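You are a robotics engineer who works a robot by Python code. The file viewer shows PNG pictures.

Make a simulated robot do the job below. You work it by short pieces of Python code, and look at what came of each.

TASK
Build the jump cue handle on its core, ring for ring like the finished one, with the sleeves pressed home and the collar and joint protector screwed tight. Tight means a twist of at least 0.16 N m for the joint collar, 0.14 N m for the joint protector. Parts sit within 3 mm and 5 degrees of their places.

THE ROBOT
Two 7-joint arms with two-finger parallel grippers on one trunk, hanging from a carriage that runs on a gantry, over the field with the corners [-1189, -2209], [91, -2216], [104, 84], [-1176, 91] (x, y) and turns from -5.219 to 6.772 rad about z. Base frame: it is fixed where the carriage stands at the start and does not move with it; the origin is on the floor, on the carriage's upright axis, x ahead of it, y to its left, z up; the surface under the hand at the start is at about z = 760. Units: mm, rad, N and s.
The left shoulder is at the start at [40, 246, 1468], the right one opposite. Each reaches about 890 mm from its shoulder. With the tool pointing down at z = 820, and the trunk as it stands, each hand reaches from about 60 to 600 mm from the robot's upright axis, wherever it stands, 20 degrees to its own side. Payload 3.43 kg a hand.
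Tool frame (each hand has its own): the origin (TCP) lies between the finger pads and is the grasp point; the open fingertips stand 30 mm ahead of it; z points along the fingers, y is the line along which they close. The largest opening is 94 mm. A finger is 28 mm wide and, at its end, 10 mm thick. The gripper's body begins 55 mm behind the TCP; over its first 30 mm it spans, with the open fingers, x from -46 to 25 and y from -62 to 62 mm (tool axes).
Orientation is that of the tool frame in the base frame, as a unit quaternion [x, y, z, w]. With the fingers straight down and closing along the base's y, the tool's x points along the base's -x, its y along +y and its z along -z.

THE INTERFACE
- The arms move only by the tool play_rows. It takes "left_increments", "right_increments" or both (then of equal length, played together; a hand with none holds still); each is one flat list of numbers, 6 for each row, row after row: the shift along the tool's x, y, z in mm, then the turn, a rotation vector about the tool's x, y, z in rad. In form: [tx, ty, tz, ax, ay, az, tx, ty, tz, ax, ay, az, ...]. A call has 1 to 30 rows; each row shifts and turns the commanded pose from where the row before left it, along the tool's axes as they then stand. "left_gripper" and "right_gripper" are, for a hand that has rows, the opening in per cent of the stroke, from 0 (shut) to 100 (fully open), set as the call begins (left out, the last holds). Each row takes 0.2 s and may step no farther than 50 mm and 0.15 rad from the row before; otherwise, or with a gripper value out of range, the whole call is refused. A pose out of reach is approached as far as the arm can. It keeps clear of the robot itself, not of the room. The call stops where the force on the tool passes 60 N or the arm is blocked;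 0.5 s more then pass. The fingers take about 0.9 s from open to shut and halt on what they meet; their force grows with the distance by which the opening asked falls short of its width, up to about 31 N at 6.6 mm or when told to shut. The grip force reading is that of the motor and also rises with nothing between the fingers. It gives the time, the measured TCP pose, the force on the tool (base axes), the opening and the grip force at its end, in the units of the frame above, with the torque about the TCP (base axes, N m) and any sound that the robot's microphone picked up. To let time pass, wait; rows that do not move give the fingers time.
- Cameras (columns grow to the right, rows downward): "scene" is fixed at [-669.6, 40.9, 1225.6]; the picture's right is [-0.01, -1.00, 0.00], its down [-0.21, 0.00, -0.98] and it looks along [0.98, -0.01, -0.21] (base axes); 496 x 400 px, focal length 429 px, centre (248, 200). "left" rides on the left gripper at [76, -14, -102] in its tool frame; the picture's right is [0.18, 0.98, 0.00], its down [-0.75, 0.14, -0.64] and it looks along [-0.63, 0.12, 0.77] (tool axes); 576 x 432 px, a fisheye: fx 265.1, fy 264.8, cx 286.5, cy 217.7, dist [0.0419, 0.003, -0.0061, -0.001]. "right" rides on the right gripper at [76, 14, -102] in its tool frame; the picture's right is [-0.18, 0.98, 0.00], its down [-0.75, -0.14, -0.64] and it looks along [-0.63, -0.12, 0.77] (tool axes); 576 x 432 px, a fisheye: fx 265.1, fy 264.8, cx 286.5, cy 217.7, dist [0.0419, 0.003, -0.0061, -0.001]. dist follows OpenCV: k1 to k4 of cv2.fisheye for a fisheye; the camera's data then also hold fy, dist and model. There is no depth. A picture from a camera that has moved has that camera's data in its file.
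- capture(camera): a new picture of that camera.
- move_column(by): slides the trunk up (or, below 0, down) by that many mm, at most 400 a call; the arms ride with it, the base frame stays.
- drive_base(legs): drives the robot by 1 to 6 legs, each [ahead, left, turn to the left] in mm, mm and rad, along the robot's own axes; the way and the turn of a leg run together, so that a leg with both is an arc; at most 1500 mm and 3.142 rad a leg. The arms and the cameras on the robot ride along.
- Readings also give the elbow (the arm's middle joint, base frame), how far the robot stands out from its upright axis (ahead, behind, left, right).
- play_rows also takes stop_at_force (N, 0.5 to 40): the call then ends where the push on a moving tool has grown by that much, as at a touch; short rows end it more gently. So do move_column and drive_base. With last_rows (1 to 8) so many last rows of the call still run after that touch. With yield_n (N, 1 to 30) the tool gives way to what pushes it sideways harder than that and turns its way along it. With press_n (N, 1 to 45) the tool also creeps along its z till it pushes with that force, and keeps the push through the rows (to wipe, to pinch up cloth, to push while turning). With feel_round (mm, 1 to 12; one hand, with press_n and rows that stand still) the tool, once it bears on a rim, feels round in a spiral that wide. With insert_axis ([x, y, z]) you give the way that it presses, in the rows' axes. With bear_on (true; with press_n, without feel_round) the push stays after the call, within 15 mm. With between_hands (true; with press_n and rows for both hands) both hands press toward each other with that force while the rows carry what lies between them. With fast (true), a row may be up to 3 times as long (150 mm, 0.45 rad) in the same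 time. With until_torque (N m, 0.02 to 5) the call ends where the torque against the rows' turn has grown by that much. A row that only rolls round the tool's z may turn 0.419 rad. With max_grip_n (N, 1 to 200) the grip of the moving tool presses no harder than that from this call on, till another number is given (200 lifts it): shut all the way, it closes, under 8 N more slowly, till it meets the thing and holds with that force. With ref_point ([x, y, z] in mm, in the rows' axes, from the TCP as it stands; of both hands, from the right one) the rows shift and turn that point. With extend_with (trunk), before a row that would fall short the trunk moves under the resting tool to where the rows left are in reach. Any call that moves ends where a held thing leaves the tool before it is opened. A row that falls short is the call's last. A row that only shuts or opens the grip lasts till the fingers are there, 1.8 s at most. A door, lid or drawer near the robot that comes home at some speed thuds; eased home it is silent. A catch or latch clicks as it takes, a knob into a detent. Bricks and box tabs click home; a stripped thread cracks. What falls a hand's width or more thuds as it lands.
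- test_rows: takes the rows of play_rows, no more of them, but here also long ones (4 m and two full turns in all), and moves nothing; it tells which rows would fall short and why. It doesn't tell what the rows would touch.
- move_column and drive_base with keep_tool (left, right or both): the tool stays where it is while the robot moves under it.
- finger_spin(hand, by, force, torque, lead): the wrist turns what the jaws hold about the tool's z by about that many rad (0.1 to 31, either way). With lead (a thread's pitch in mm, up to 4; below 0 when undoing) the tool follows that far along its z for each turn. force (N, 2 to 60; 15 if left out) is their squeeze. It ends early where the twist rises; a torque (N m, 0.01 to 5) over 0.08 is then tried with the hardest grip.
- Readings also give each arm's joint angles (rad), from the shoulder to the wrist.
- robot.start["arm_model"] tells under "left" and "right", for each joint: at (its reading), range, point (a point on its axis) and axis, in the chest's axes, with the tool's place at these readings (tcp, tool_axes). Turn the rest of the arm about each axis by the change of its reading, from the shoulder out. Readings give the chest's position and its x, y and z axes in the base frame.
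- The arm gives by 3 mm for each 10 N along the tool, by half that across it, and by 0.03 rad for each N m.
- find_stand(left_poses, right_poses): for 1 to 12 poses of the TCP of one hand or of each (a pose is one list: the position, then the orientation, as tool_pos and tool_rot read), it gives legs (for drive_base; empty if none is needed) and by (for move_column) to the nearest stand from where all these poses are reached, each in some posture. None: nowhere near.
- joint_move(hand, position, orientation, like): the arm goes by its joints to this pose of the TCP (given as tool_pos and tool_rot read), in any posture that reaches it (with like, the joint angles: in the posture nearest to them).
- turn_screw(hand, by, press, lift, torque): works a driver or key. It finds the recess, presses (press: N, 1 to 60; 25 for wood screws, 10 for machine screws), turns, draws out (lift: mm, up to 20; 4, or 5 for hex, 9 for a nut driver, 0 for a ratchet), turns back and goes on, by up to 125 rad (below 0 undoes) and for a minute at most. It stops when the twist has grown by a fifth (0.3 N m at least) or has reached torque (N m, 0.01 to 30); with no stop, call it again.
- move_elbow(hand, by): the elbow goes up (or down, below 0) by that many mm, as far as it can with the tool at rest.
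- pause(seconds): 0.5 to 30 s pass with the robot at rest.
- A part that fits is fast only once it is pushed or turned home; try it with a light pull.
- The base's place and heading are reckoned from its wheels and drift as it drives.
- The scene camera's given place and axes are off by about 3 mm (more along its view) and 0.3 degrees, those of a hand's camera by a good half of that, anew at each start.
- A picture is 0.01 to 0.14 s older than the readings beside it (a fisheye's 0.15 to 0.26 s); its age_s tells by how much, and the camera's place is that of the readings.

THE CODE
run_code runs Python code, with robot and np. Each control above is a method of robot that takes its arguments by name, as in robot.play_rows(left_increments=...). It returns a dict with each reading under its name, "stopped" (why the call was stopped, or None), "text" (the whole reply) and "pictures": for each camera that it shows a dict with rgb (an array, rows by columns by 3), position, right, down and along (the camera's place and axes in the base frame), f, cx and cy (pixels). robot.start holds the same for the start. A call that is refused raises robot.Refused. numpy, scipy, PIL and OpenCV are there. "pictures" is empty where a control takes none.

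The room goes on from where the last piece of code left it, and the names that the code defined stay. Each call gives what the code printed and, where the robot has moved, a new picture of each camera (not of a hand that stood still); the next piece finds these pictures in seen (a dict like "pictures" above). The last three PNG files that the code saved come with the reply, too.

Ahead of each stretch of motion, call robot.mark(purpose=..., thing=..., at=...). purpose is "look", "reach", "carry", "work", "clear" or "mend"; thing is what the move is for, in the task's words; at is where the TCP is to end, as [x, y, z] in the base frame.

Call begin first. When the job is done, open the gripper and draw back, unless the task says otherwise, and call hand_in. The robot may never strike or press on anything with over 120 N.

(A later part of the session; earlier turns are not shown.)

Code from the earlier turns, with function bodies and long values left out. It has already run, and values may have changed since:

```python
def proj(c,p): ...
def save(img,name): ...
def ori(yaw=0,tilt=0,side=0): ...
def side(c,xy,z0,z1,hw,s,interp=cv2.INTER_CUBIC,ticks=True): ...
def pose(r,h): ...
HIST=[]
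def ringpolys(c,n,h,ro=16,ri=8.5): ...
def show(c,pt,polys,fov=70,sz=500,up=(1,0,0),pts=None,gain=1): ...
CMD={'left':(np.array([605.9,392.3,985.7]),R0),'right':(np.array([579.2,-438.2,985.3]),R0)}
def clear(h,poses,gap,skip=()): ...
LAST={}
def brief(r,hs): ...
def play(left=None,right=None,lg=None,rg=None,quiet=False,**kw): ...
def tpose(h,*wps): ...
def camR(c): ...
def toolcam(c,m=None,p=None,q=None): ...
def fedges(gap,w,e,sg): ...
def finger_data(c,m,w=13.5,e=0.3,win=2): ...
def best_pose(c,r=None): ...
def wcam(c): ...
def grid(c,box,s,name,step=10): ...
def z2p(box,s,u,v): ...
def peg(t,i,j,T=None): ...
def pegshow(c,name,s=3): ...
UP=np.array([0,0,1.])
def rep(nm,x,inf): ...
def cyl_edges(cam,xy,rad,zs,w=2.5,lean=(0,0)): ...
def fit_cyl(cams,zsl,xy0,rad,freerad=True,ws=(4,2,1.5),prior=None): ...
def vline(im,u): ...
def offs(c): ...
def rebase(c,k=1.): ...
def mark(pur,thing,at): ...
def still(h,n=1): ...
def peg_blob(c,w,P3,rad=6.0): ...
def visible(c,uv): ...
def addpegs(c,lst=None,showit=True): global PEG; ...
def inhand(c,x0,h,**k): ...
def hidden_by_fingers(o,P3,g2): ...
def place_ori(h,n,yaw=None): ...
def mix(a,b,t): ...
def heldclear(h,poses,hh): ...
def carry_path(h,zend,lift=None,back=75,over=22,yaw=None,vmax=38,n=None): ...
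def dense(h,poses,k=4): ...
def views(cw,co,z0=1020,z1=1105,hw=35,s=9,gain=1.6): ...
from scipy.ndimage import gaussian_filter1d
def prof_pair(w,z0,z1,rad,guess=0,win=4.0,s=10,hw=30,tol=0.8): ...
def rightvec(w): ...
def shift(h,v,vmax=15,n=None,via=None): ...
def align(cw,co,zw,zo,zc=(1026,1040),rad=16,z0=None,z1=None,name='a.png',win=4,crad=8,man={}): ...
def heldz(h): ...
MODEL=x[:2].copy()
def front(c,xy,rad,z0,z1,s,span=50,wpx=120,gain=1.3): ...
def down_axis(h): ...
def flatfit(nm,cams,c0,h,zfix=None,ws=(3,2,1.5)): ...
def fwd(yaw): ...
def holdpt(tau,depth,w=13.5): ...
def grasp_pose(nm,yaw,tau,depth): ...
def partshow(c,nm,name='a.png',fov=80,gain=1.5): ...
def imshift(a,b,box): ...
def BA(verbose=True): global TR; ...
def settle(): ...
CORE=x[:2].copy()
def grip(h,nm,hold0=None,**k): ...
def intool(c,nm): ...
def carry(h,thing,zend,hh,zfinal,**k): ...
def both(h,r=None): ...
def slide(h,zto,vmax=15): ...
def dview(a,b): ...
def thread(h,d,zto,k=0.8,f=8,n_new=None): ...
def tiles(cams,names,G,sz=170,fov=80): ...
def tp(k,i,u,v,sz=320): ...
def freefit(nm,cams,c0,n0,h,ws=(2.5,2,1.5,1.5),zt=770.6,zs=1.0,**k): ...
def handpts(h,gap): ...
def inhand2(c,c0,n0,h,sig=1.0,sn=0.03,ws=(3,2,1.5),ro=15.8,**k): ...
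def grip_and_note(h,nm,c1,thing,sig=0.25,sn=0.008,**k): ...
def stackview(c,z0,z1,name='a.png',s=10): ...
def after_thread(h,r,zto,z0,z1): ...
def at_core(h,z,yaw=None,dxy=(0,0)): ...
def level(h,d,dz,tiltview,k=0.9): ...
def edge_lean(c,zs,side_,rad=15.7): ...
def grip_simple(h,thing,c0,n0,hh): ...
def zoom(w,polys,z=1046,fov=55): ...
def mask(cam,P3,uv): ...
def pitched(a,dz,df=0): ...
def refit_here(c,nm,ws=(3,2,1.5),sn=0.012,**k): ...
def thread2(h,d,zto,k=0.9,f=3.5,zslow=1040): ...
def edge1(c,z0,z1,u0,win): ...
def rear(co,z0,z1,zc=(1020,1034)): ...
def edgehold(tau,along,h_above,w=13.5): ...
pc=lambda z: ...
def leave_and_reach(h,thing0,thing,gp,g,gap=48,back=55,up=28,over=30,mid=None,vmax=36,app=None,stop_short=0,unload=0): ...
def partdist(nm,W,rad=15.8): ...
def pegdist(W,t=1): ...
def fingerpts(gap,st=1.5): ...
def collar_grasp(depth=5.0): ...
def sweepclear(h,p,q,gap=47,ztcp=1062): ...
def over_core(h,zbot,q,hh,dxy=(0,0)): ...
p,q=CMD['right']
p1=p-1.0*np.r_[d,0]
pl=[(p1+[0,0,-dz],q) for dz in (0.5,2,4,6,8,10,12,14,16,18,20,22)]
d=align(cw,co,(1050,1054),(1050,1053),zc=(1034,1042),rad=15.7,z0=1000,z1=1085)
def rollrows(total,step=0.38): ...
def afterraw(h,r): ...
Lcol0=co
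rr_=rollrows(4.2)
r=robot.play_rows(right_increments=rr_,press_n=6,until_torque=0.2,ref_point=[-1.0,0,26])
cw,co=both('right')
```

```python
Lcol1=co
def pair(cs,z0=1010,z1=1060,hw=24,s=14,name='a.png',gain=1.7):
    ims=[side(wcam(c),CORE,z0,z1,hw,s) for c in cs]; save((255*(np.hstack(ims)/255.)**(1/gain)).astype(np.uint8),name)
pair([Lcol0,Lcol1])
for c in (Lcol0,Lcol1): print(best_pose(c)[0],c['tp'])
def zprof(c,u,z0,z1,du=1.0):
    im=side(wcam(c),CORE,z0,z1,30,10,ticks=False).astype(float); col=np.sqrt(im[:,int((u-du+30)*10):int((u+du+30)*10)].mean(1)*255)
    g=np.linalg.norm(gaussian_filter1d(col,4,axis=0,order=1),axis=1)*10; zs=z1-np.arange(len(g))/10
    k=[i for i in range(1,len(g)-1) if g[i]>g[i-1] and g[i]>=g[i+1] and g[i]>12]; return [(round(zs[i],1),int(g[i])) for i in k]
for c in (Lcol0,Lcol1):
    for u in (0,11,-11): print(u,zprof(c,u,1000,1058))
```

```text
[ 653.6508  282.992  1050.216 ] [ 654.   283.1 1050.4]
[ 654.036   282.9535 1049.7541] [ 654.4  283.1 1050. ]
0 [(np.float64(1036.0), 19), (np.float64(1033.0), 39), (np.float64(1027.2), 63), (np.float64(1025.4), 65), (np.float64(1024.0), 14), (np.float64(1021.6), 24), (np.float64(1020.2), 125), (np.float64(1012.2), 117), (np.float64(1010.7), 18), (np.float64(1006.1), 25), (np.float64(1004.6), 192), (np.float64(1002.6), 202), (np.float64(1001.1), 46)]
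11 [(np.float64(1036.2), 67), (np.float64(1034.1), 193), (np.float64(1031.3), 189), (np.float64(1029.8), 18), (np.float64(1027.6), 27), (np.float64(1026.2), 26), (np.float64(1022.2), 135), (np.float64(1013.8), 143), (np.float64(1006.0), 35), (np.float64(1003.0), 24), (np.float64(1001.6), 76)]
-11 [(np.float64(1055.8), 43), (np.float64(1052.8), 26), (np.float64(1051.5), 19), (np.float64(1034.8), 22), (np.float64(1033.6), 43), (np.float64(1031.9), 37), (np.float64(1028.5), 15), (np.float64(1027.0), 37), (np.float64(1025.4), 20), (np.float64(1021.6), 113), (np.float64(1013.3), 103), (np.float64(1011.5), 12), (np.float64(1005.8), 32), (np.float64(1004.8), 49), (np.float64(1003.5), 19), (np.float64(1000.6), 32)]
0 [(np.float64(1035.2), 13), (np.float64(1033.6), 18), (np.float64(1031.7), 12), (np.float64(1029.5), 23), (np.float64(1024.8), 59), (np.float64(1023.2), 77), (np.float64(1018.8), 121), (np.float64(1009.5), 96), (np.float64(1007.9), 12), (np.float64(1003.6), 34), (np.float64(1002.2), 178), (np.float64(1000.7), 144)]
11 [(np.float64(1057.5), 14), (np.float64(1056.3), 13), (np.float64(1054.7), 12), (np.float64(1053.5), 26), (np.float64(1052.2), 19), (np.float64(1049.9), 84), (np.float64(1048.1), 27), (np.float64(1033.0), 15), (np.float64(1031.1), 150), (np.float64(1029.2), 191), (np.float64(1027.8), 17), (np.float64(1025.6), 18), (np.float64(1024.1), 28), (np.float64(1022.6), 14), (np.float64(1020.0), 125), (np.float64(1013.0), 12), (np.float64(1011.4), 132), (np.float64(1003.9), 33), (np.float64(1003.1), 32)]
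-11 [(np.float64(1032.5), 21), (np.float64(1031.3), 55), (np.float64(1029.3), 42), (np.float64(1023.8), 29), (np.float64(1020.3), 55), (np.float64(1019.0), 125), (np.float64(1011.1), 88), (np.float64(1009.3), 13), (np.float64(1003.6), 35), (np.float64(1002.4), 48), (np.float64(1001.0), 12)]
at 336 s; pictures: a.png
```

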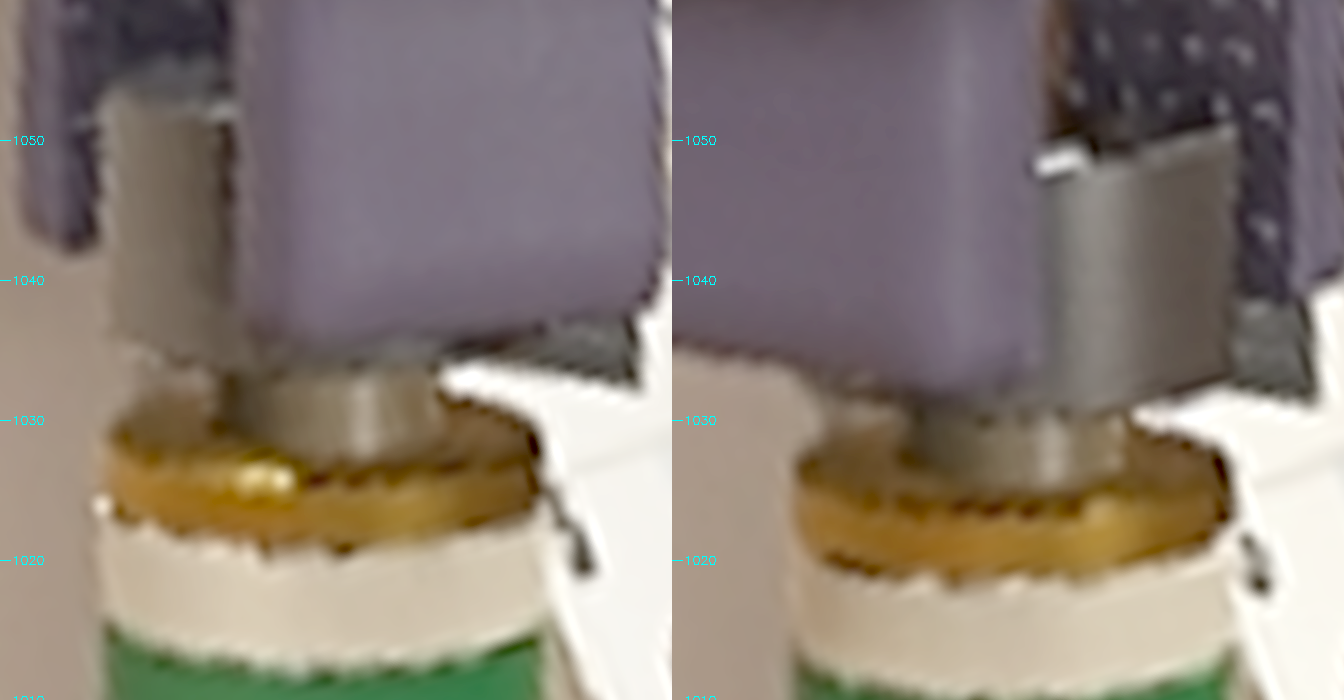

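```python
def windback(h,ang,dxyz=(0,0,0),gap=39,thing='joint collar'):
    """open a little, shift (tool axes) and roll back, then shut"""
    a={h+'_increments':[0]*6,h+'_gripper':gap/0.94}; robot.play_rows(**a)
    rows_=[*map(float,dxyz),0,0,-0.12]+rollrows(-(ang-0.12),0.41)
    r=robot.play_rows(**{h+'_increments':rows_}); return r
def shut(h,**k): return robot.play_rows(**{h+'_increments':[0]*6,h+'_gripper':0},**k)
mark('work','joint collar',[674,105,1062])
r=windback('right',4.4,(-1.2,0,-2.0)); afterraw('right',r)
cw,co=both('right'); Lcol2=co
d=align(cw,co,(1050,1054),(1040,1048),zc=(1034,1042),rad=15.7,z0=1010,z1=1075)
```

```text
right t 340.5 pos [ 672.3  104.5 1068.5] yaw -108.6 z [ 0.002 -0.003 -1.   ] F [0.0, 1.0, -0.7] None T [0.01, -0.01, -0.01] gap 39.3 gf 0.1 
   q [1.787, -0.164, -2.229, 1.023, -1.059, 0.529, -1.562] chest z 1377.1
STOP: None ["right joints allow a turn about the tool's z of: [4.887, -1.745]"]
right core -2.00 r8.10 s22 | part 1.00 r15.40 s101
left core -1.65 r8.35 s7 | part -2.10 r15.20 s10
part minus core [-1.67  3.22] per view [ 3.   -0.45]
at 341 s; pictures: scene, right, a.png
```

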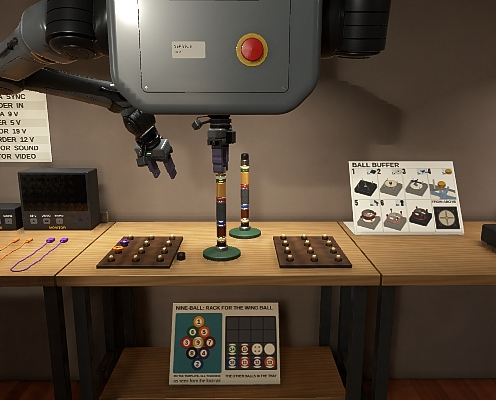

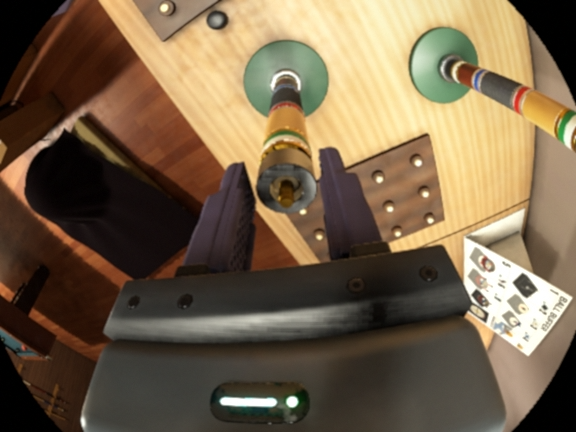

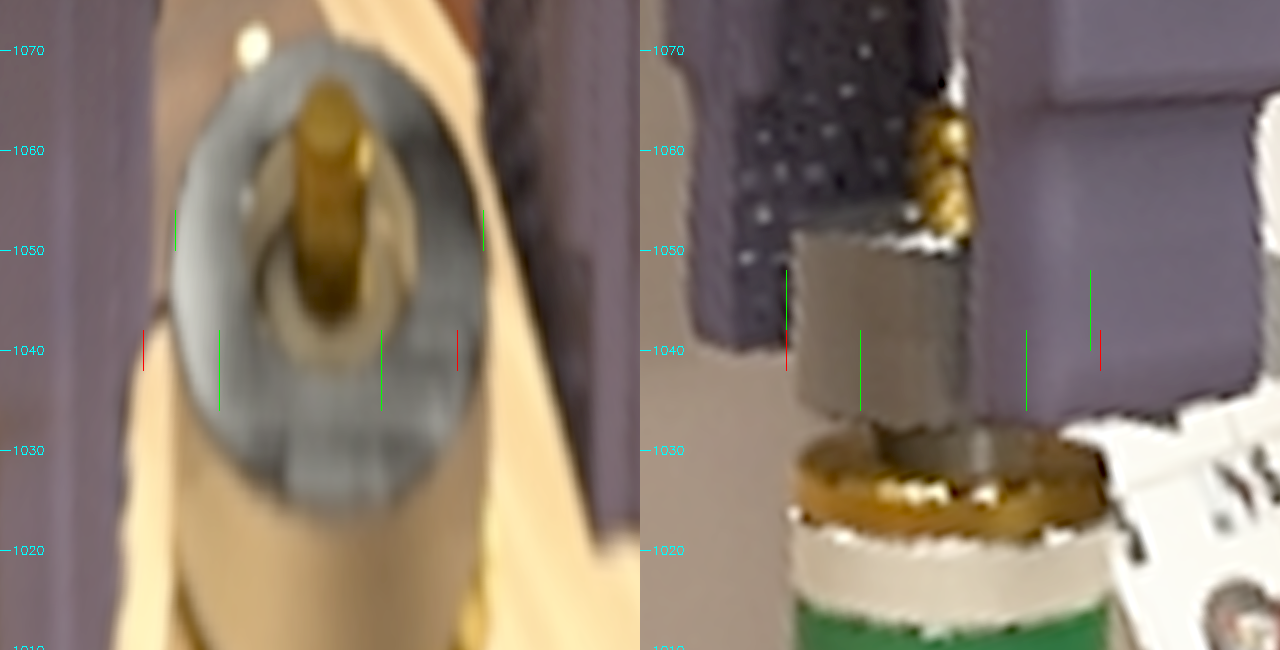

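```python
shut('right')
r=robot.play_rows(right_increments=rollrows(4.3,0.41),press_n=4,until_torque=0.2); afterraw('right',r)
cw,co=both('right'); Lcol3=co; print(LAST['r']['right_mean force'],LAST['r']['right_torque']); pair([Lcol1,Lcol3])
for c in (Lcol1,Lcol3): print(zprof(c,11,1005,1058))
```

```text
right t 344.8 pos [ 673.6  104.5 1065.7] yaw 4.6 z [ 0.  0. -1.] F [-0.3, 0.7, 3.4] None T [-0.03, -0.03, 0.01] gap 31.2 gf 31.5 
   q [1.525, -0.119, -1.655, 0.777, -1.482, 0.024, 2.389] chest z 1377.1
STOP: None ["right joints allow a turn about the tool's z of: [0.524, -5.934]"]
[-1.27, 0.21, 3.07] [-0.01, 0.04, 0.0]
[(np.float64(1057.5), 14), (np.float64(1056.3), 13), (np.float64(1054.7), 12), (np.float64(1053.5), 26), (np.float64(1052.2), 19), (np.float64(1049.9), 84), (np.float64(1048.1), 27), (np.float64(1033.0), 15), (np.float64(1031.1), 150), (np.float64(1029.2), 191), (np.float64(1027.8), 17), (np.float64(1025.6), 18), (np.float64(1024.1), 28), (np.float64(1022.6), 14), (np.float64(1020.0), 125), (np.float64(1013.0), 12), (np.float64(1011.4), 132)]
[(np.float64(1056.4), 42), (np.float64(1054.7), 39), (np.float64(1049.4), 32), (np.float64(1033.0), 17), (np.float64(1031.1), 136), (np.float64(1029.5), 166), (np.float64(1028.0), 15), (np.float64(1026.9), 24), (np.float64(1025.6), 31), (np.float64(1024.2), 19), (np.float64(1021.6), 14), (np.float64(1019.9), 165), (np.float64(1011.9), 107), (np.float64(1005.7), 13)]
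at 345 s; pictures: scene, right, a.png
```

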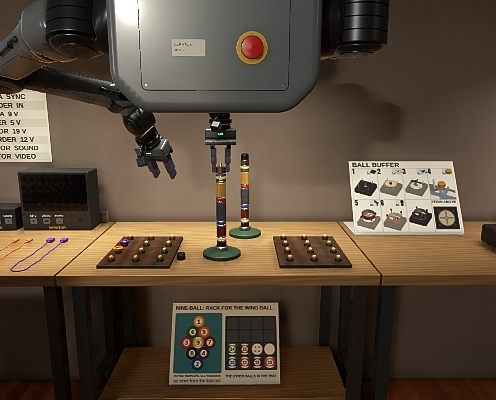

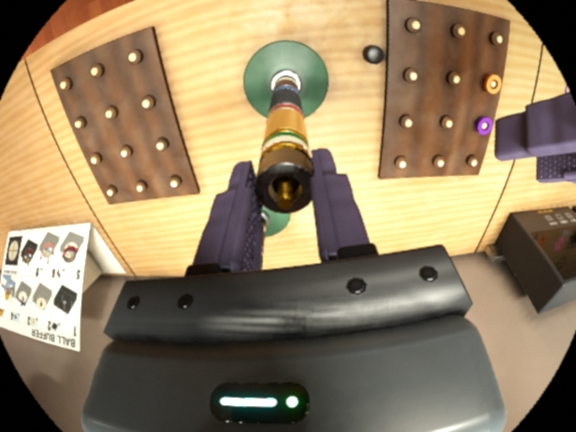

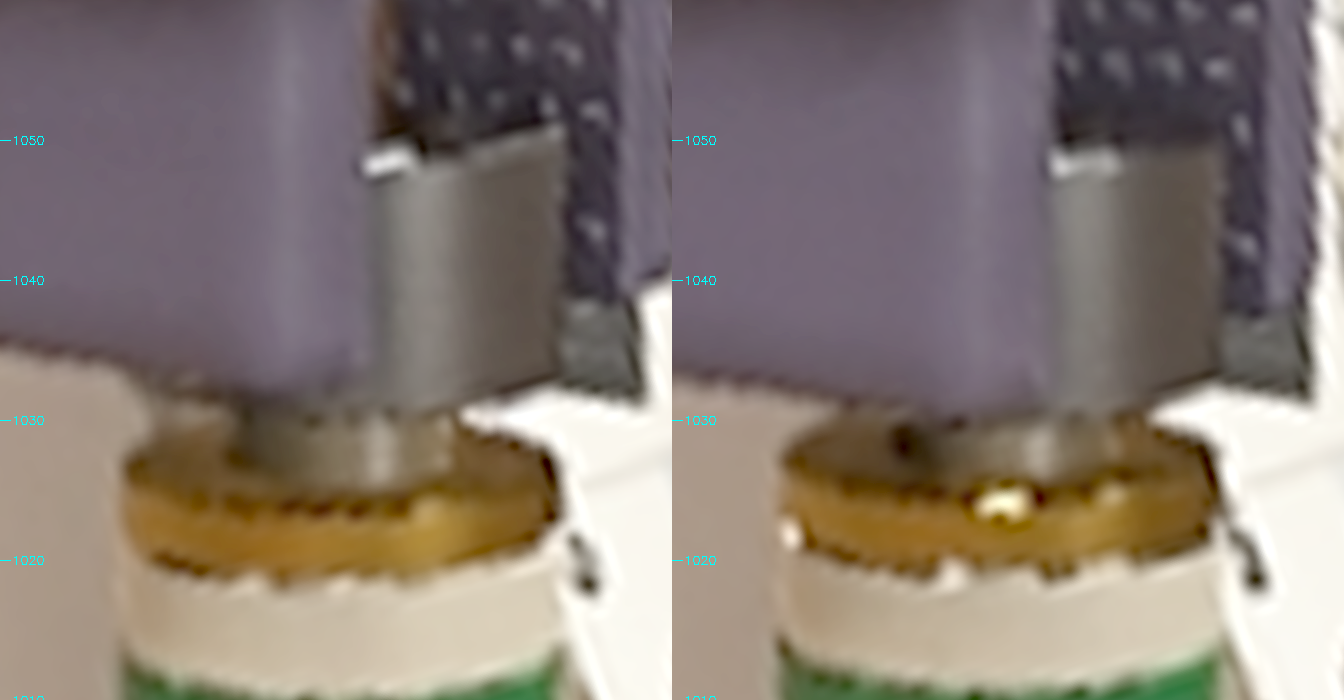

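```python
Hr=[c for c in HIST if c['h']=='right'][-5:]
ims=[]
for c in Hr[1:]:
    tc=toolcam(c); ims.append(show(tc,np.array([0,0,15.]),[],fov=44,sz=440,up=(0,0,-1),gain=1.6)); print(c['tp'],c['gap'])
save(np.vstack([np.hstack(ims[:2]),np.hstack(ims[2:])]),'a.png')
ims=[front(wcam(c),CORE,15.7,1010,1058,14,span=60,wpx=240,gain=1.7) for c in (Lcol0,Lcol1,Lcol2,Lcol3)]; save(np.hstack(ims),'b.png')
```

```text
[ 674.5  105.4 1068.8] 30.3
[ 672.1  106.1 1068.5] 30.3
[ 672.4  104.4 1068.5] 39.3
[ 673.6  104.5 1065.7] 31.2
at 345 s; pictures: a.png, b.png
```

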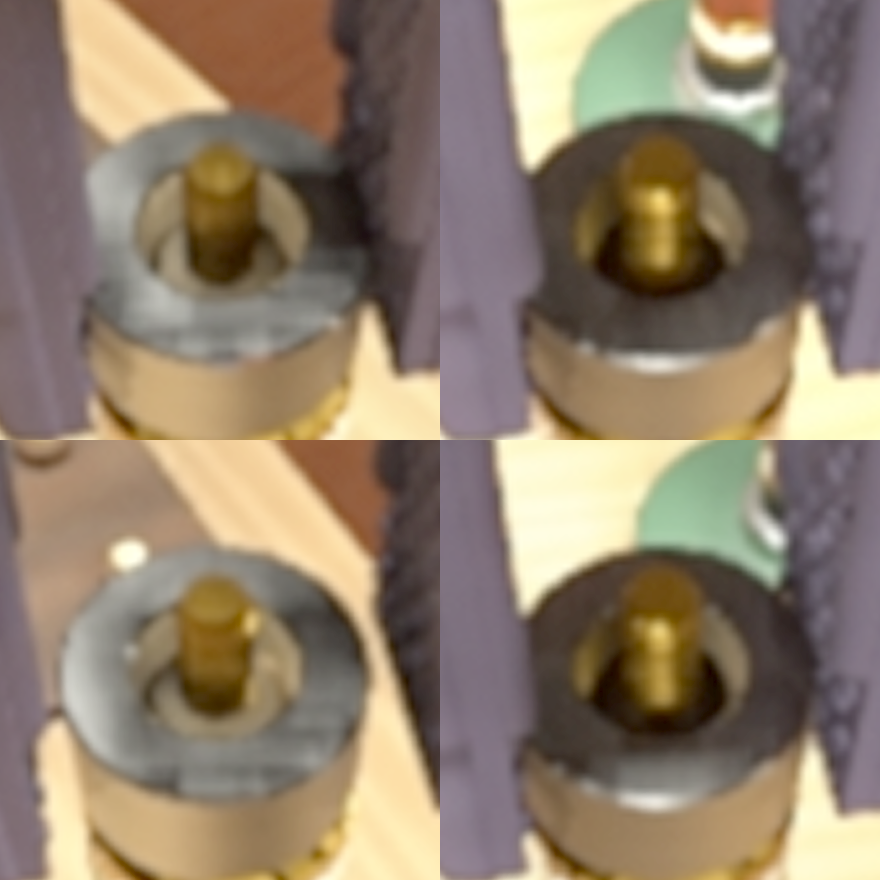

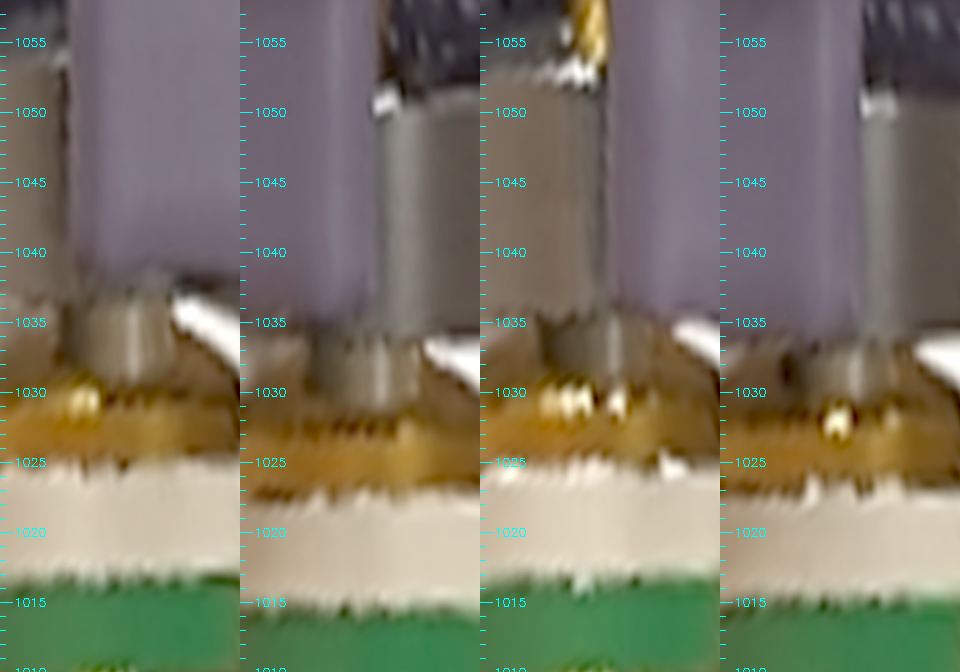

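```python
def stroke(h,ang=4.3,up=1.8,press=4,tq=0.15,dxy=(0,0)):
    r=windback(h,ang,(dxy[0],dxy[1],-up)); z0=r[h+'_tool_pos'][2]; shut(h)
    r=robot.play_rows(**{h+'_increments':rollrows(ang,0.41)},press_n=press,until_torque=tq); print('z at regrip',z0); afterraw(h,r); return r
mark('work','joint collar',[674,105,1061])
for k in range(3):
    r=stroke('right',up=2.0 if k==0 else 1.5)
    if r['stopped']: break
cw,co=both('right'); Lcol4=co; print(LAST['r']['right_mean force'],LAST['r']['right_torque'])
ims=[front(wcam(c),CORE,15.7,1010,1058,14,span=60,wpx=240,gain=1.7) for c in (Lcol3,Lcol4)]+[side(wcam(co),CORE,1010,1058,24,14)]; m=min(i.shape[0] for i in ims); save(np.hstack([i[:m] for i in ims]),'a.png')
```

```text
z at regrip 1067.0
right t 352.8 pos [ 674.   105.1 1067.1] yaw 4.6 z [ 0.  0. -1.] F [2.3, 3.6, 5.3] None T [-0.1, 0.05, 0.03] gap 31.0 gf 31.0 
   q [1.527, -0.115, -1.658, 0.785, -1.48, 0.026, 2.396] chest z 1376.4
STOP: None ["right joints allow a turn about the tool's z of: [0.524, -5.934]"]
z at regrip 1065.5
right t 361.2 pos [ 675.2  104.4 1064.8] yaw 4.8 z [ 0.002  0.004 -1.   ] F [-1.0, 1.6, 3.6] None T [-0.03, 0.04, 0.03] gap 30.5 gf 30.8 
   q [1.513, -0.117, -1.641, 0.773, -1.484, 0.005, 2.381] chest z 1377.2
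STOP: None ["right joints allow a turn about the tool's z of: [0.524, -5.934]"]
z at regrip 1065.0
right t 369.0 pos [ 674.8  105.8 1064.3] yaw 5.0 z [ 0.002  0.004 -1.   ] F [1.6, 2.3, 2.9] None T [-0.13, 0.1, 0.05] gap 30.2 gf 31.4 
   q [1.513, -0.117, -1.642, 0.773, -1.482, 0.007, 2.377] chest z 1376.9
STOP: None ["right joints allow a turn about the tool's z of: [0.524, -5.934]"]
[1.74, 1.82, 3.83] [0.15, -0.16, 0.01]
at 370 s; pictures: scene, a.png
```

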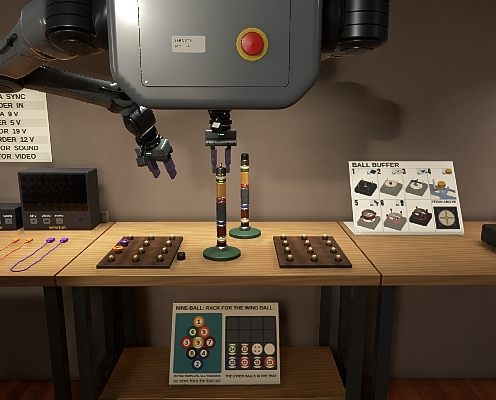

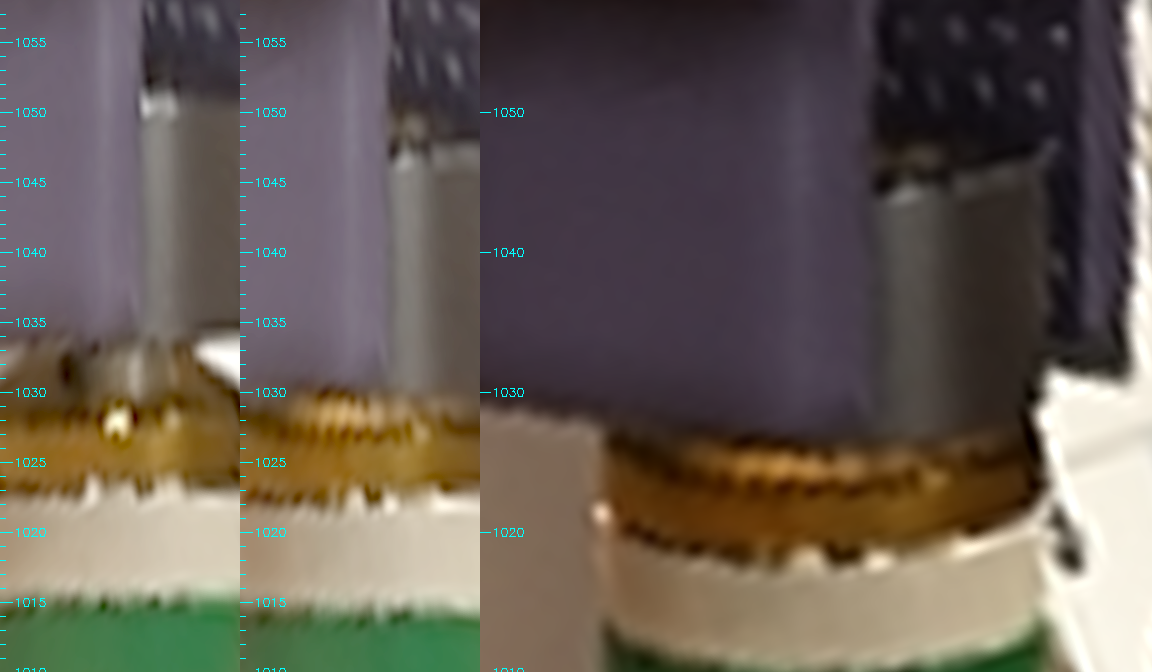

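```python
r=stroke('right',up=1.9,dxy=(-0.2,0.2))
if not r['stopped']:
    r=windback('right',3.4,(0,0,-1.9)); afterraw('right',r)
    r=robot.finger_spin(hand='right',by=10,force=15,torque=0.24,lead=1.5); afterraw('right',r); print(r['text'][-600:])
cw,co=both('right'); Lcol5=co
ims=[front(wcam(c),CORE,15.7,1010,1058,14,span=60,wpx=240,gain=1.7) for c in (Lcol4,Lcol5)]+[side(wcam(co),CORE,1010,1058,24,14)]; m=min(i.shape[0] for i in ims); save(np.hstack([i[:m] for i in ims]),'a.png')
```

```text
z at regrip 1064.1
right t 377.9 pos [ 673.8  104.9 1061.8] yaw 41.1 z [ 0.003  0.003 -1.   ] F [-0.1, -1.4, 0.2] None T [-0.04, 0.02, -0.14] gap 30.5 gf 31.1 
   q [1.525, -0.119, -1.684, 0.782, -1.461, 0.045, 1.763] chest z 1377.7
STOP: stopped in row 12 (right hand): the torque grew by the amount asked; the commanded pose is now the measured one ["right joints allow a turn about the tool's z of: [1.222, -5.411]", 'stopped in row 12 (right hand): the torque grew by the amount asked; the commanded pose is now the measured one']
at 378 s; pictures: scene, right, a.png
```

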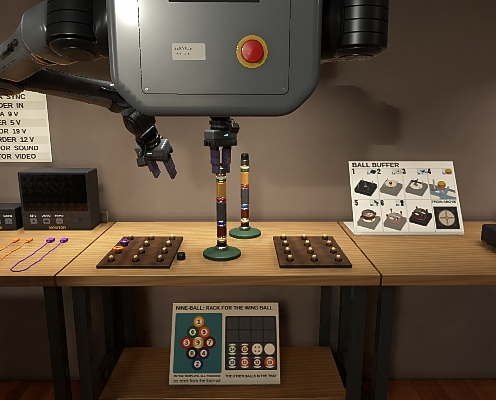

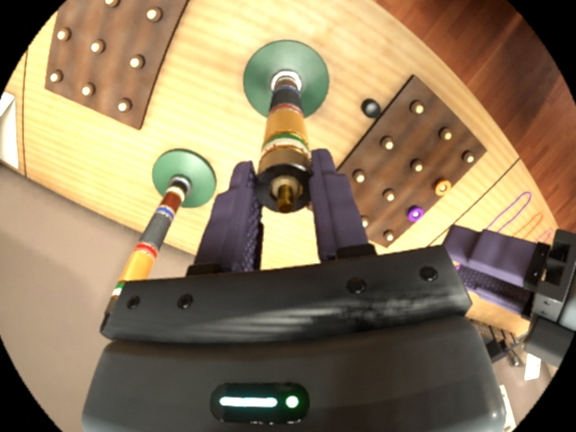

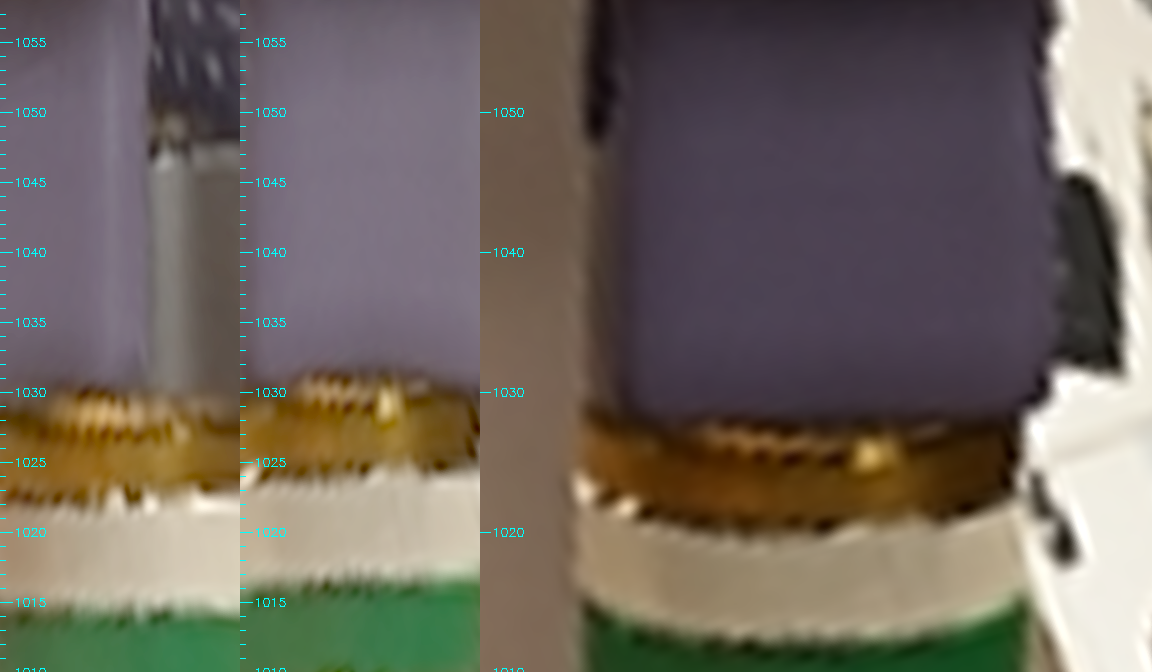

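```python
print(r['text']); print(LAST['r']['text'])
```

```text
time: 377.9
left_tool_pos: [653.3, 284.1, 1048.2]
left_tool_rot: [0.161, 0.932, -0.056, 0.319]
left_force: [0.2, 0.4, 0.3]
left_torque: [-0.01, -0.02, -0.05]
left_finger_gap: 46.8
left_grasp_force: 0.0
left_joint angles: [1.281, 0.955, -1.578, 1.927, -0.764, -0.559, 1.925]
left_elbow: [352.4, 585.9, 1316.4]
right_tool_pos: [673.8, 104.9, 1061.8]
right_tool_rot: [-0.351, 0.937, 0.001, 0.002]
right_force: [-0.1, -1.4, 0.2]
right_torque: [-0.04, 0.02, -0.14]
right_finger_gap: 30.5
right_grasp_force: 31.1
right_joint angles: [1.525, -0.119, -1.684, 0.782, -1.461, 0.045, 1.763]
right_elbow: [470.7, -94.3, 1359.3]
right joints allow a turn about the tool's z of: [1.222, -5.411]
trunk travel left (down, up): [-691.0, 90.0]
robot x, y, heading: [99.8, 83.3, 0.002]
stands out: [629.0, 94.0, 574.0, 310.0]
chest position: [99.3, 79.3, 1377.7]
chest axes: [[1.0, -0.0001, 0.0], [0.0001, 1.0, -0.0001], [0.0, 0.0001, 1.0]]
stopped in row 12 (right hand): the torque grew by the amount asked; the commanded pose is now the measured one
time: 378.4
left_tool_pos: [653.4, 284.1, 1048.8]
left_tool_rot: [0.161, 0.932, -0.054, 0.319]
left_force: [-0.7, -0.3, -0.5]
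left_mean force: [-0.36, -0.22, 0.41]
left_torque: [0.01, -0.01, 0.02]
left_finger_gap: 46.8
left_grasp_force: 0.1
left_joint angles: [1.29, 0.956, -1.573, 1.932, -0.78, -0.555, 1.934]
left_elbow: [353.5, 585.0, 1309.5]
right_tool_pos: [673.8, 104.9, 1061.8]
right_tool_rot: [-0.351, 0.937, 0.001, 0.001]
right_force: [-1.3, -1.3, -0.1]
right_mean force: [-0.15, -1.81, 0.63]
right_torque: [0.02, 0.0, -0.15]
right_finger_gap: 30.4
right_grasp_force: 30.8
right_joint angles: [1.524, -0.119, -1.658, 0.778, -1.478, 0.026, 1.754]
right_elbow: [471.8, -92.7, 1357.4]
trunk travel left (down, up): [-691.0, 90.0]
robot x, y, heading: [99.8, 83.4, 0.002]
stands out: [629.0, 94.0, 575.0, 310.0]
chest position: [99.6, 80.2, 1373.4]
chest axes: [[1.0, 0.0, 0.0], [0.0, 1.0, -0.0001], [0.0, 0.0001, 1.0]]
at 378 s; pictures: none, as the robot has not moved
```

```python
def twist(h,a,n=4,tq=0.5):
    r=robot.play_rows(**{h+'_increments':[0,0,0,0,0,a/n]*n+[0]*12},until_torque=tq); afterraw(h,r); return r
mark('work','joint collar',[673.8,104.9,1061.8])
r=twist('right',0.08)
```

```text
right t 379.7 pos [ 673.6  105.  1061.8] yaw 36.8 z [ 0.001  0.003 -1.   ] F [-0.6, -1.6, 0.6] [0.24, -2.32, 0.13] T [-0.01, -0.01, 0.22] gap 30.4 gf 31.0 
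   q [1.588, -0.117, -1.796, 0.836, -1.41, 0.164, 1.892] chest z 1370.7
STOP: None ["right joints allow a turn about the tool's z of: [1.047, -5.411]"]
at 380 s; pictures: scene, right
```

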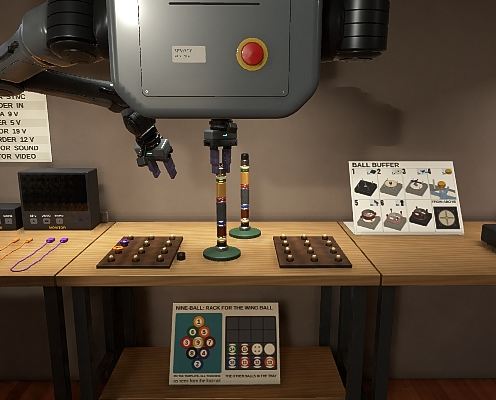

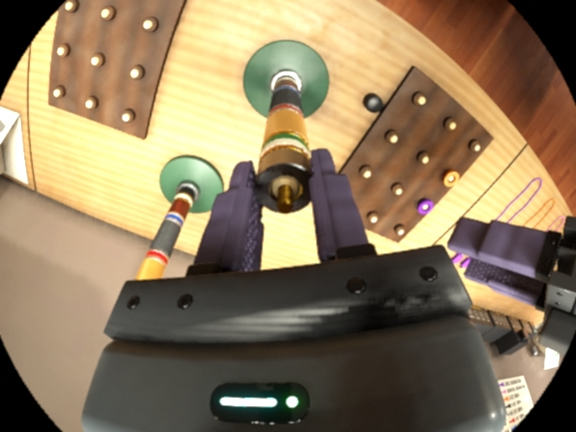

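```python
T=[]
for k in range(4):
    r=settle(); T.append(r['right_torque'][2]); print(r['right_torque'],r['left_torque'],r['right_tool_rot'])
print(np.mean(T))
```

```text
[-0.01, -0.02, 0.2] [0.0, 0.0, -0.01] [-0.316, 0.949, 0.001, 0.001]
[-0.01, -0.03, 0.19] [-0.04, -0.02, -0.01] [-0.316, 0.949, 0.001, 0.001]
[0.07, -0.03, 0.22] [-0.05, -0.01, 0.02] [-0.316, 0.949, 0.001, 0.001]
[0.02, -0.04, 0.15] [0.01, -0.03, -0.01] [-0.316, 0.949, 0.001, 0.001]
0.19
at 382 s; pictures: scene
```

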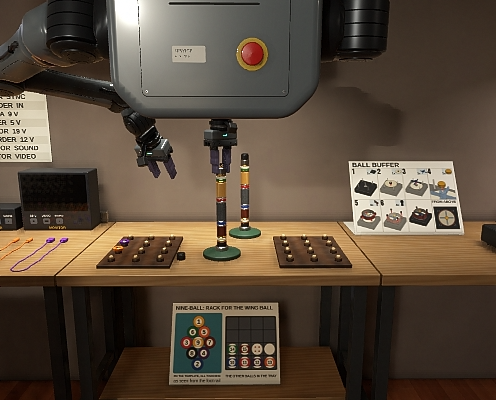

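```python
r=twist('right',0.10,tq=0.15); T=[r['right_torque'][2]]
for k in range(2):
    r=settle(); T.append(r['right_torque'][2])
print(T,np.mean(T))
```

```text
right t 383.8 pos [ 673.5  104.8 1061.8] yaw 31.4 z [ 0.001 -0.002 -1.   ] F [-0.2, -0.6, 0.9] [0.49, -0.03, -0.06] T [-0.01, -0.01, 0.28] gap 30.4 gf 30.7 
   q [1.604, -0.12, -1.874, 0.86, -1.354, 0.223, 2.023] chest z 1378.4
STOP: None ["right joints allow a turn about the tool's z of: [1.047, -5.585]"]
[0.28, 0.22, 0.21] 0.23666666666666666
at 385 s; pictures: scene, right
```

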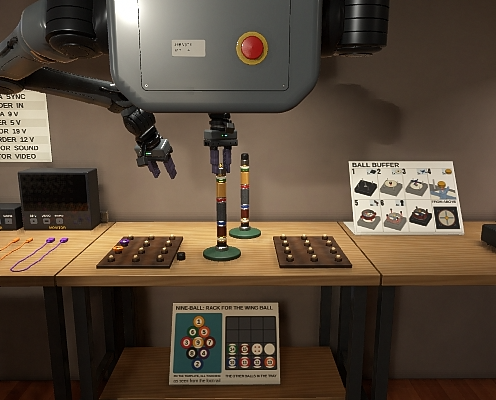

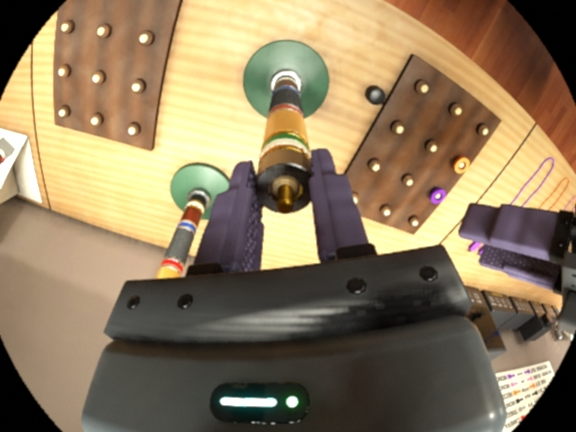

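```python
Pp=np.array([636,235,772.])
cand=[]
for k,c in enumerate(HIST):
    if c['h']!='left' and c['h']!='right': continue
    try:
        w=wcam(c)
    except Exception as e: continue
    d=Pp-w['position']
    if d@w['along']<=0: continue
    uv=proj(w,Pp)
    if 15<uv[0]<560 and 15<uv[1]<400 and visible(c,uv): cand.append((np.linalg.norm(d),k,c['h'],c['tag'],np.round(w['position']),np.round(uv)))
cand.sort(key=lambda t:t[0])
for c in cand[:14]: print(c)
sel=cand[:8]
ims=[show(wcam(HIST[k]),Pp,ringpolys(Pp,UP,24,13.5,0),fov=60,sz=300,up=(0,0,1),gain=1.8) for _,k,*_ in sel]
save(np.vstack([np.hstack(ims[:4]),np.hstack(ims[4:])]),'a.png')
```

```text
(np.float64(206.88097830386832), 126, 'left', 'at brassC', array([610., 411., 877.]), array([212., 205.]))
(np.float64(207.22111705303251), 127, 'left', 'brass ring gripped', array([609., 412., 877.]), array([212., 206.]))
(np.float64(211.9426946177806), 17, 'left', 'at brassA 2', array([471., 356., 826.]), array([256., 171.]))
(np.float64(212.193981934238), 16, 'left', 'at brassA', array([471., 356., 826.]), array([257., 171.]))
(np.float64(212.24260341085014), 18, 'left', 'brassA gripped', array([471., 356., 827.]), array([256., 171.]))
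(np.float64(214.49604284091106), 15, 'left', 'over brassA', array([472., 355., 841.]), array([261., 152.]))
(np.float64(215.69907622477993), 125, 'left', 'at brass ring', array([606., 410., 894.]), array([218., 187.]))
(np.float64(223.1490944731447), 23, 'left', 'at white ring', array([545., 432., 826.]), array([123., 148.]))
(np.float64(223.2764287474481), 24, 'left', 'whiteL gripped', array([545., 432., 826.]), array([123., 148.]))
(np.float64(240.35211210092132), 43, 'right', 'work', array([556.,  41., 889.]), array([436.,  72.]))
(np.float64(250.75231906615457), 51, 'right', 'work', array([558.,  41., 911.]), array([429.,  50.]))
(np.float64(255.95375875935014), 59, 'right', 'work', array([558.,  41., 919.]), array([425.,  45.]))
(np.float64(258.15079288239326), 2, 'left', 'hover cap', array([570., 439., 915.]), array([322., 177.]))
(np.float64(258.71518557907217), 67, 'right', 'work', array([557.,  41., 924.]), array([423.,  38.]))
at 385 s; pictures: a.png
```

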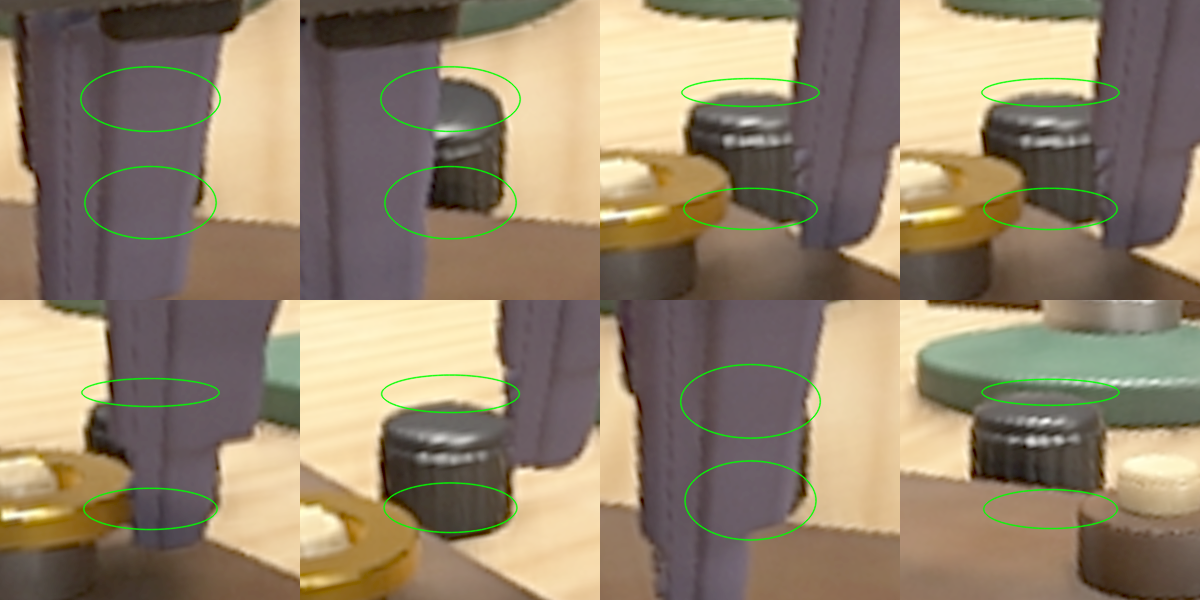

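```python
ks=[15,23,43,51,2,59]
Pp=np.array([636.5,236.5,771.])
ims=[show(wcam(HIST[k]),Pp,ringpolys(Pp,UP,22,13.3,0),fov=56,sz=360,up=(0,0,1),gain=1.8) for k in ks]
save(np.vstack([np.hstack(ims[:3]),np.hstack(ims[3:])]),'a.png')
# model top from the right-hand pictures
cm=[c for c in HIST if c['h']=='right' and c['tag']=='work']
cands=[(np.linalg.norm(wcam(c)['position']-np.r_[MODEL[:2],1055]),i) for i,c in enumerate(HIST) if c['h']=='right' and c['tag']=='work' and 1020<c['tp'][2]<1085 and 110<proj(wcam(c),np.r_[MODEL[:2],1060])[0]<170 and proj(wcam(c),np.r_[MODEL[:2],1060])[1]<250]
cands.sort(); print(cands[:4],MODEL)
ims=[side(wcam(HIST[i]),MODEL[:2],980,1085,28,7) for _,i in cands[:3]]; save((255*(np.hstack(ims)/255.)**(1/1.6)).astype(np.uint8),'b.png')
```

```text
[(np.float64(355.15457779325783), 147), (np.float64(356.17993285150743), 41), (np.float64(357.6608055487278), 139), (np.float64(358.53669955007535), 64)] [911.0096  27.197 ]
at 385 s; pictures: a.png, b.png
```

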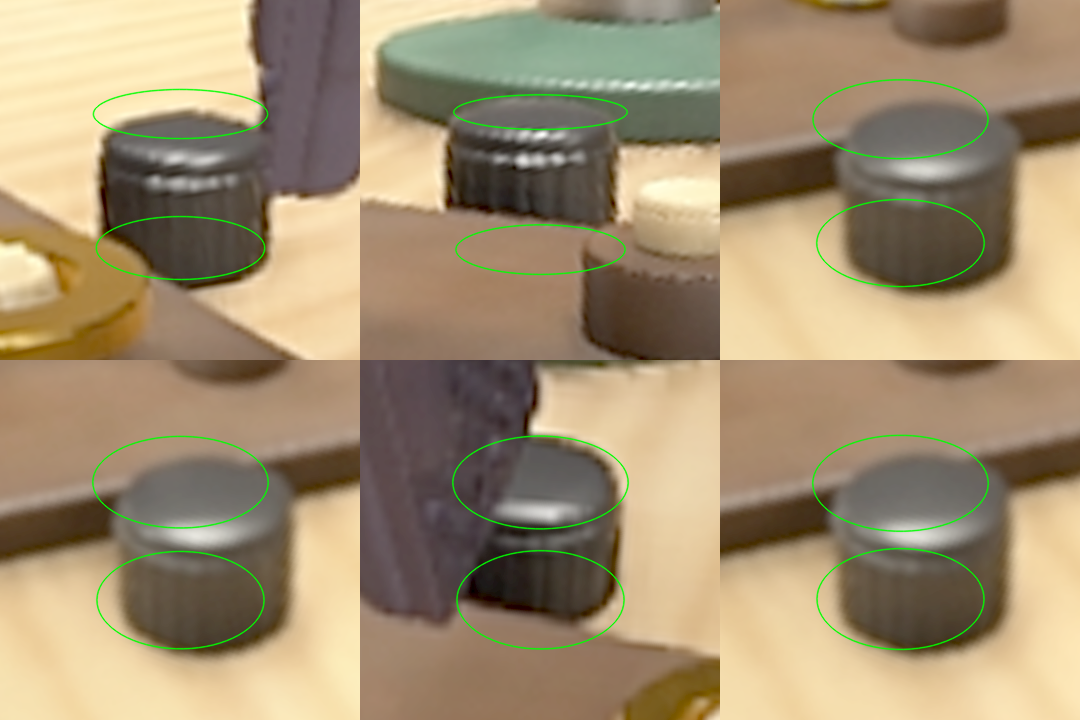

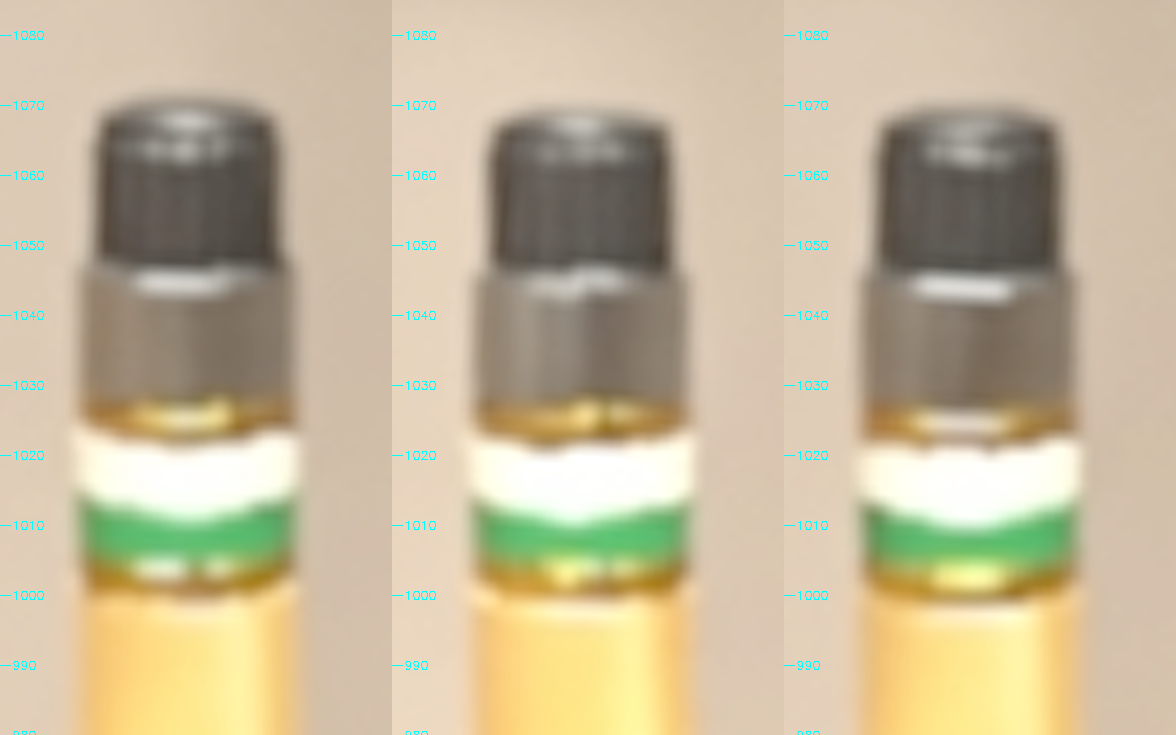

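```python
PROT=np.array([639.3,233.0,771.0]); cRr=HIST[-2] if HIST[-2]['h']=='right' else HIST[-1]
res=[]
for x in (600,615,630,645,660):
  for y in (-20,-35,-50,-65,-80):
    for z in (1020,1035,1050):
      for yaw in (-15,-5,5,15):
        for tl in (30,38,45):
            p=np.array([x,y,z],float); q=ori(yaw,tl); w=toolcam(cRr,None,p,q); uv=proj(w,np.array([np.r_[CORE,1080],np.r_[CORE,1035]]))
            if uv[:,0].max()>520 or uv[:,0].min()<425 or uv[0,1]>232: continue
            az=np.degrees(np.arctan2(*(w['position'][:2]-CORE)[::-1]))%360
            if az>224: continue
            sc_=sweepclear('right',p,q,ztcp=1080)
            if sc_>28: res.append((np.linalg.norm(w['position']-np.r_[CORE,1060]),sc_,x,y,z,yaw,tl,az,w['position'][2],*uv[0]))
res.sort(); print(np.round(np.array(res[:8])))
for i in range(4): print(np.round(peg(0,i,0),1))
gL=ori(-90,0); gpL=PROT-gL.apply([0,0,24.]); print(gpL,clear('left',[(gpL,gL)],42))
print(tpose('left',(gpL+[0,20,120],ori(-70,10)),(gpL+[0,0,30],gL),(gpL,gL),(gpL+[0,10,200],gL),(np.r_[660,200,1110],ori(-50,0)),(np.r_[CORE,1110],ori(-20,0)),(np.r_[CORE,1082],ori(-20,0))))
```

```text
[[ 221.   32.  615.  -50. 1050.   -5.   45.  216. 1066.  516.  227.]
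 [ 225.   33.  630.  -50. 1050.    5.   45.  222. 1066.  498.  230.]
 [ 226.   33.  600.  -35. 1050.   -5.   45.  210. 1066.  490.  231.]
 [ 234.   41.  600.  -50. 1050.   -5.   45.  214. 1066.  505.  228.]
 [ 236.   41.  615.  -50. 1050.    5.   45.  220. 1066.  486.  231.]
 [ 242.   50.  600.  -65. 1050.   -5.   45.  216. 1066.  520.  225.]
 [ 246.   50.  615.  -65. 1050.    5.   45.  222. 1066.  499.  228.]
 [ 248.   49.  600.  -50. 1050.    5.   45.  217. 1066.  475.  232.]]
[592.5 290.4 786.9]
[667.1 289.7 786.9]
[741.6 289.  786.9]
[816.2 288.4 786.9]
[639.3 233.  795. ] {'fing-z': 765.0, 'fing-prot': 3.7}
left hand would fall short: row 5, 6, 7 (row 5: the arm would meet the other arm; short by 56.0 mm and 0.314 rad; the last pose is in reach with the trunk moved by -350.0 mm; with extend_with the robot looks for a place from which the rows are in reach)
at 385 s; pictures: scene
```

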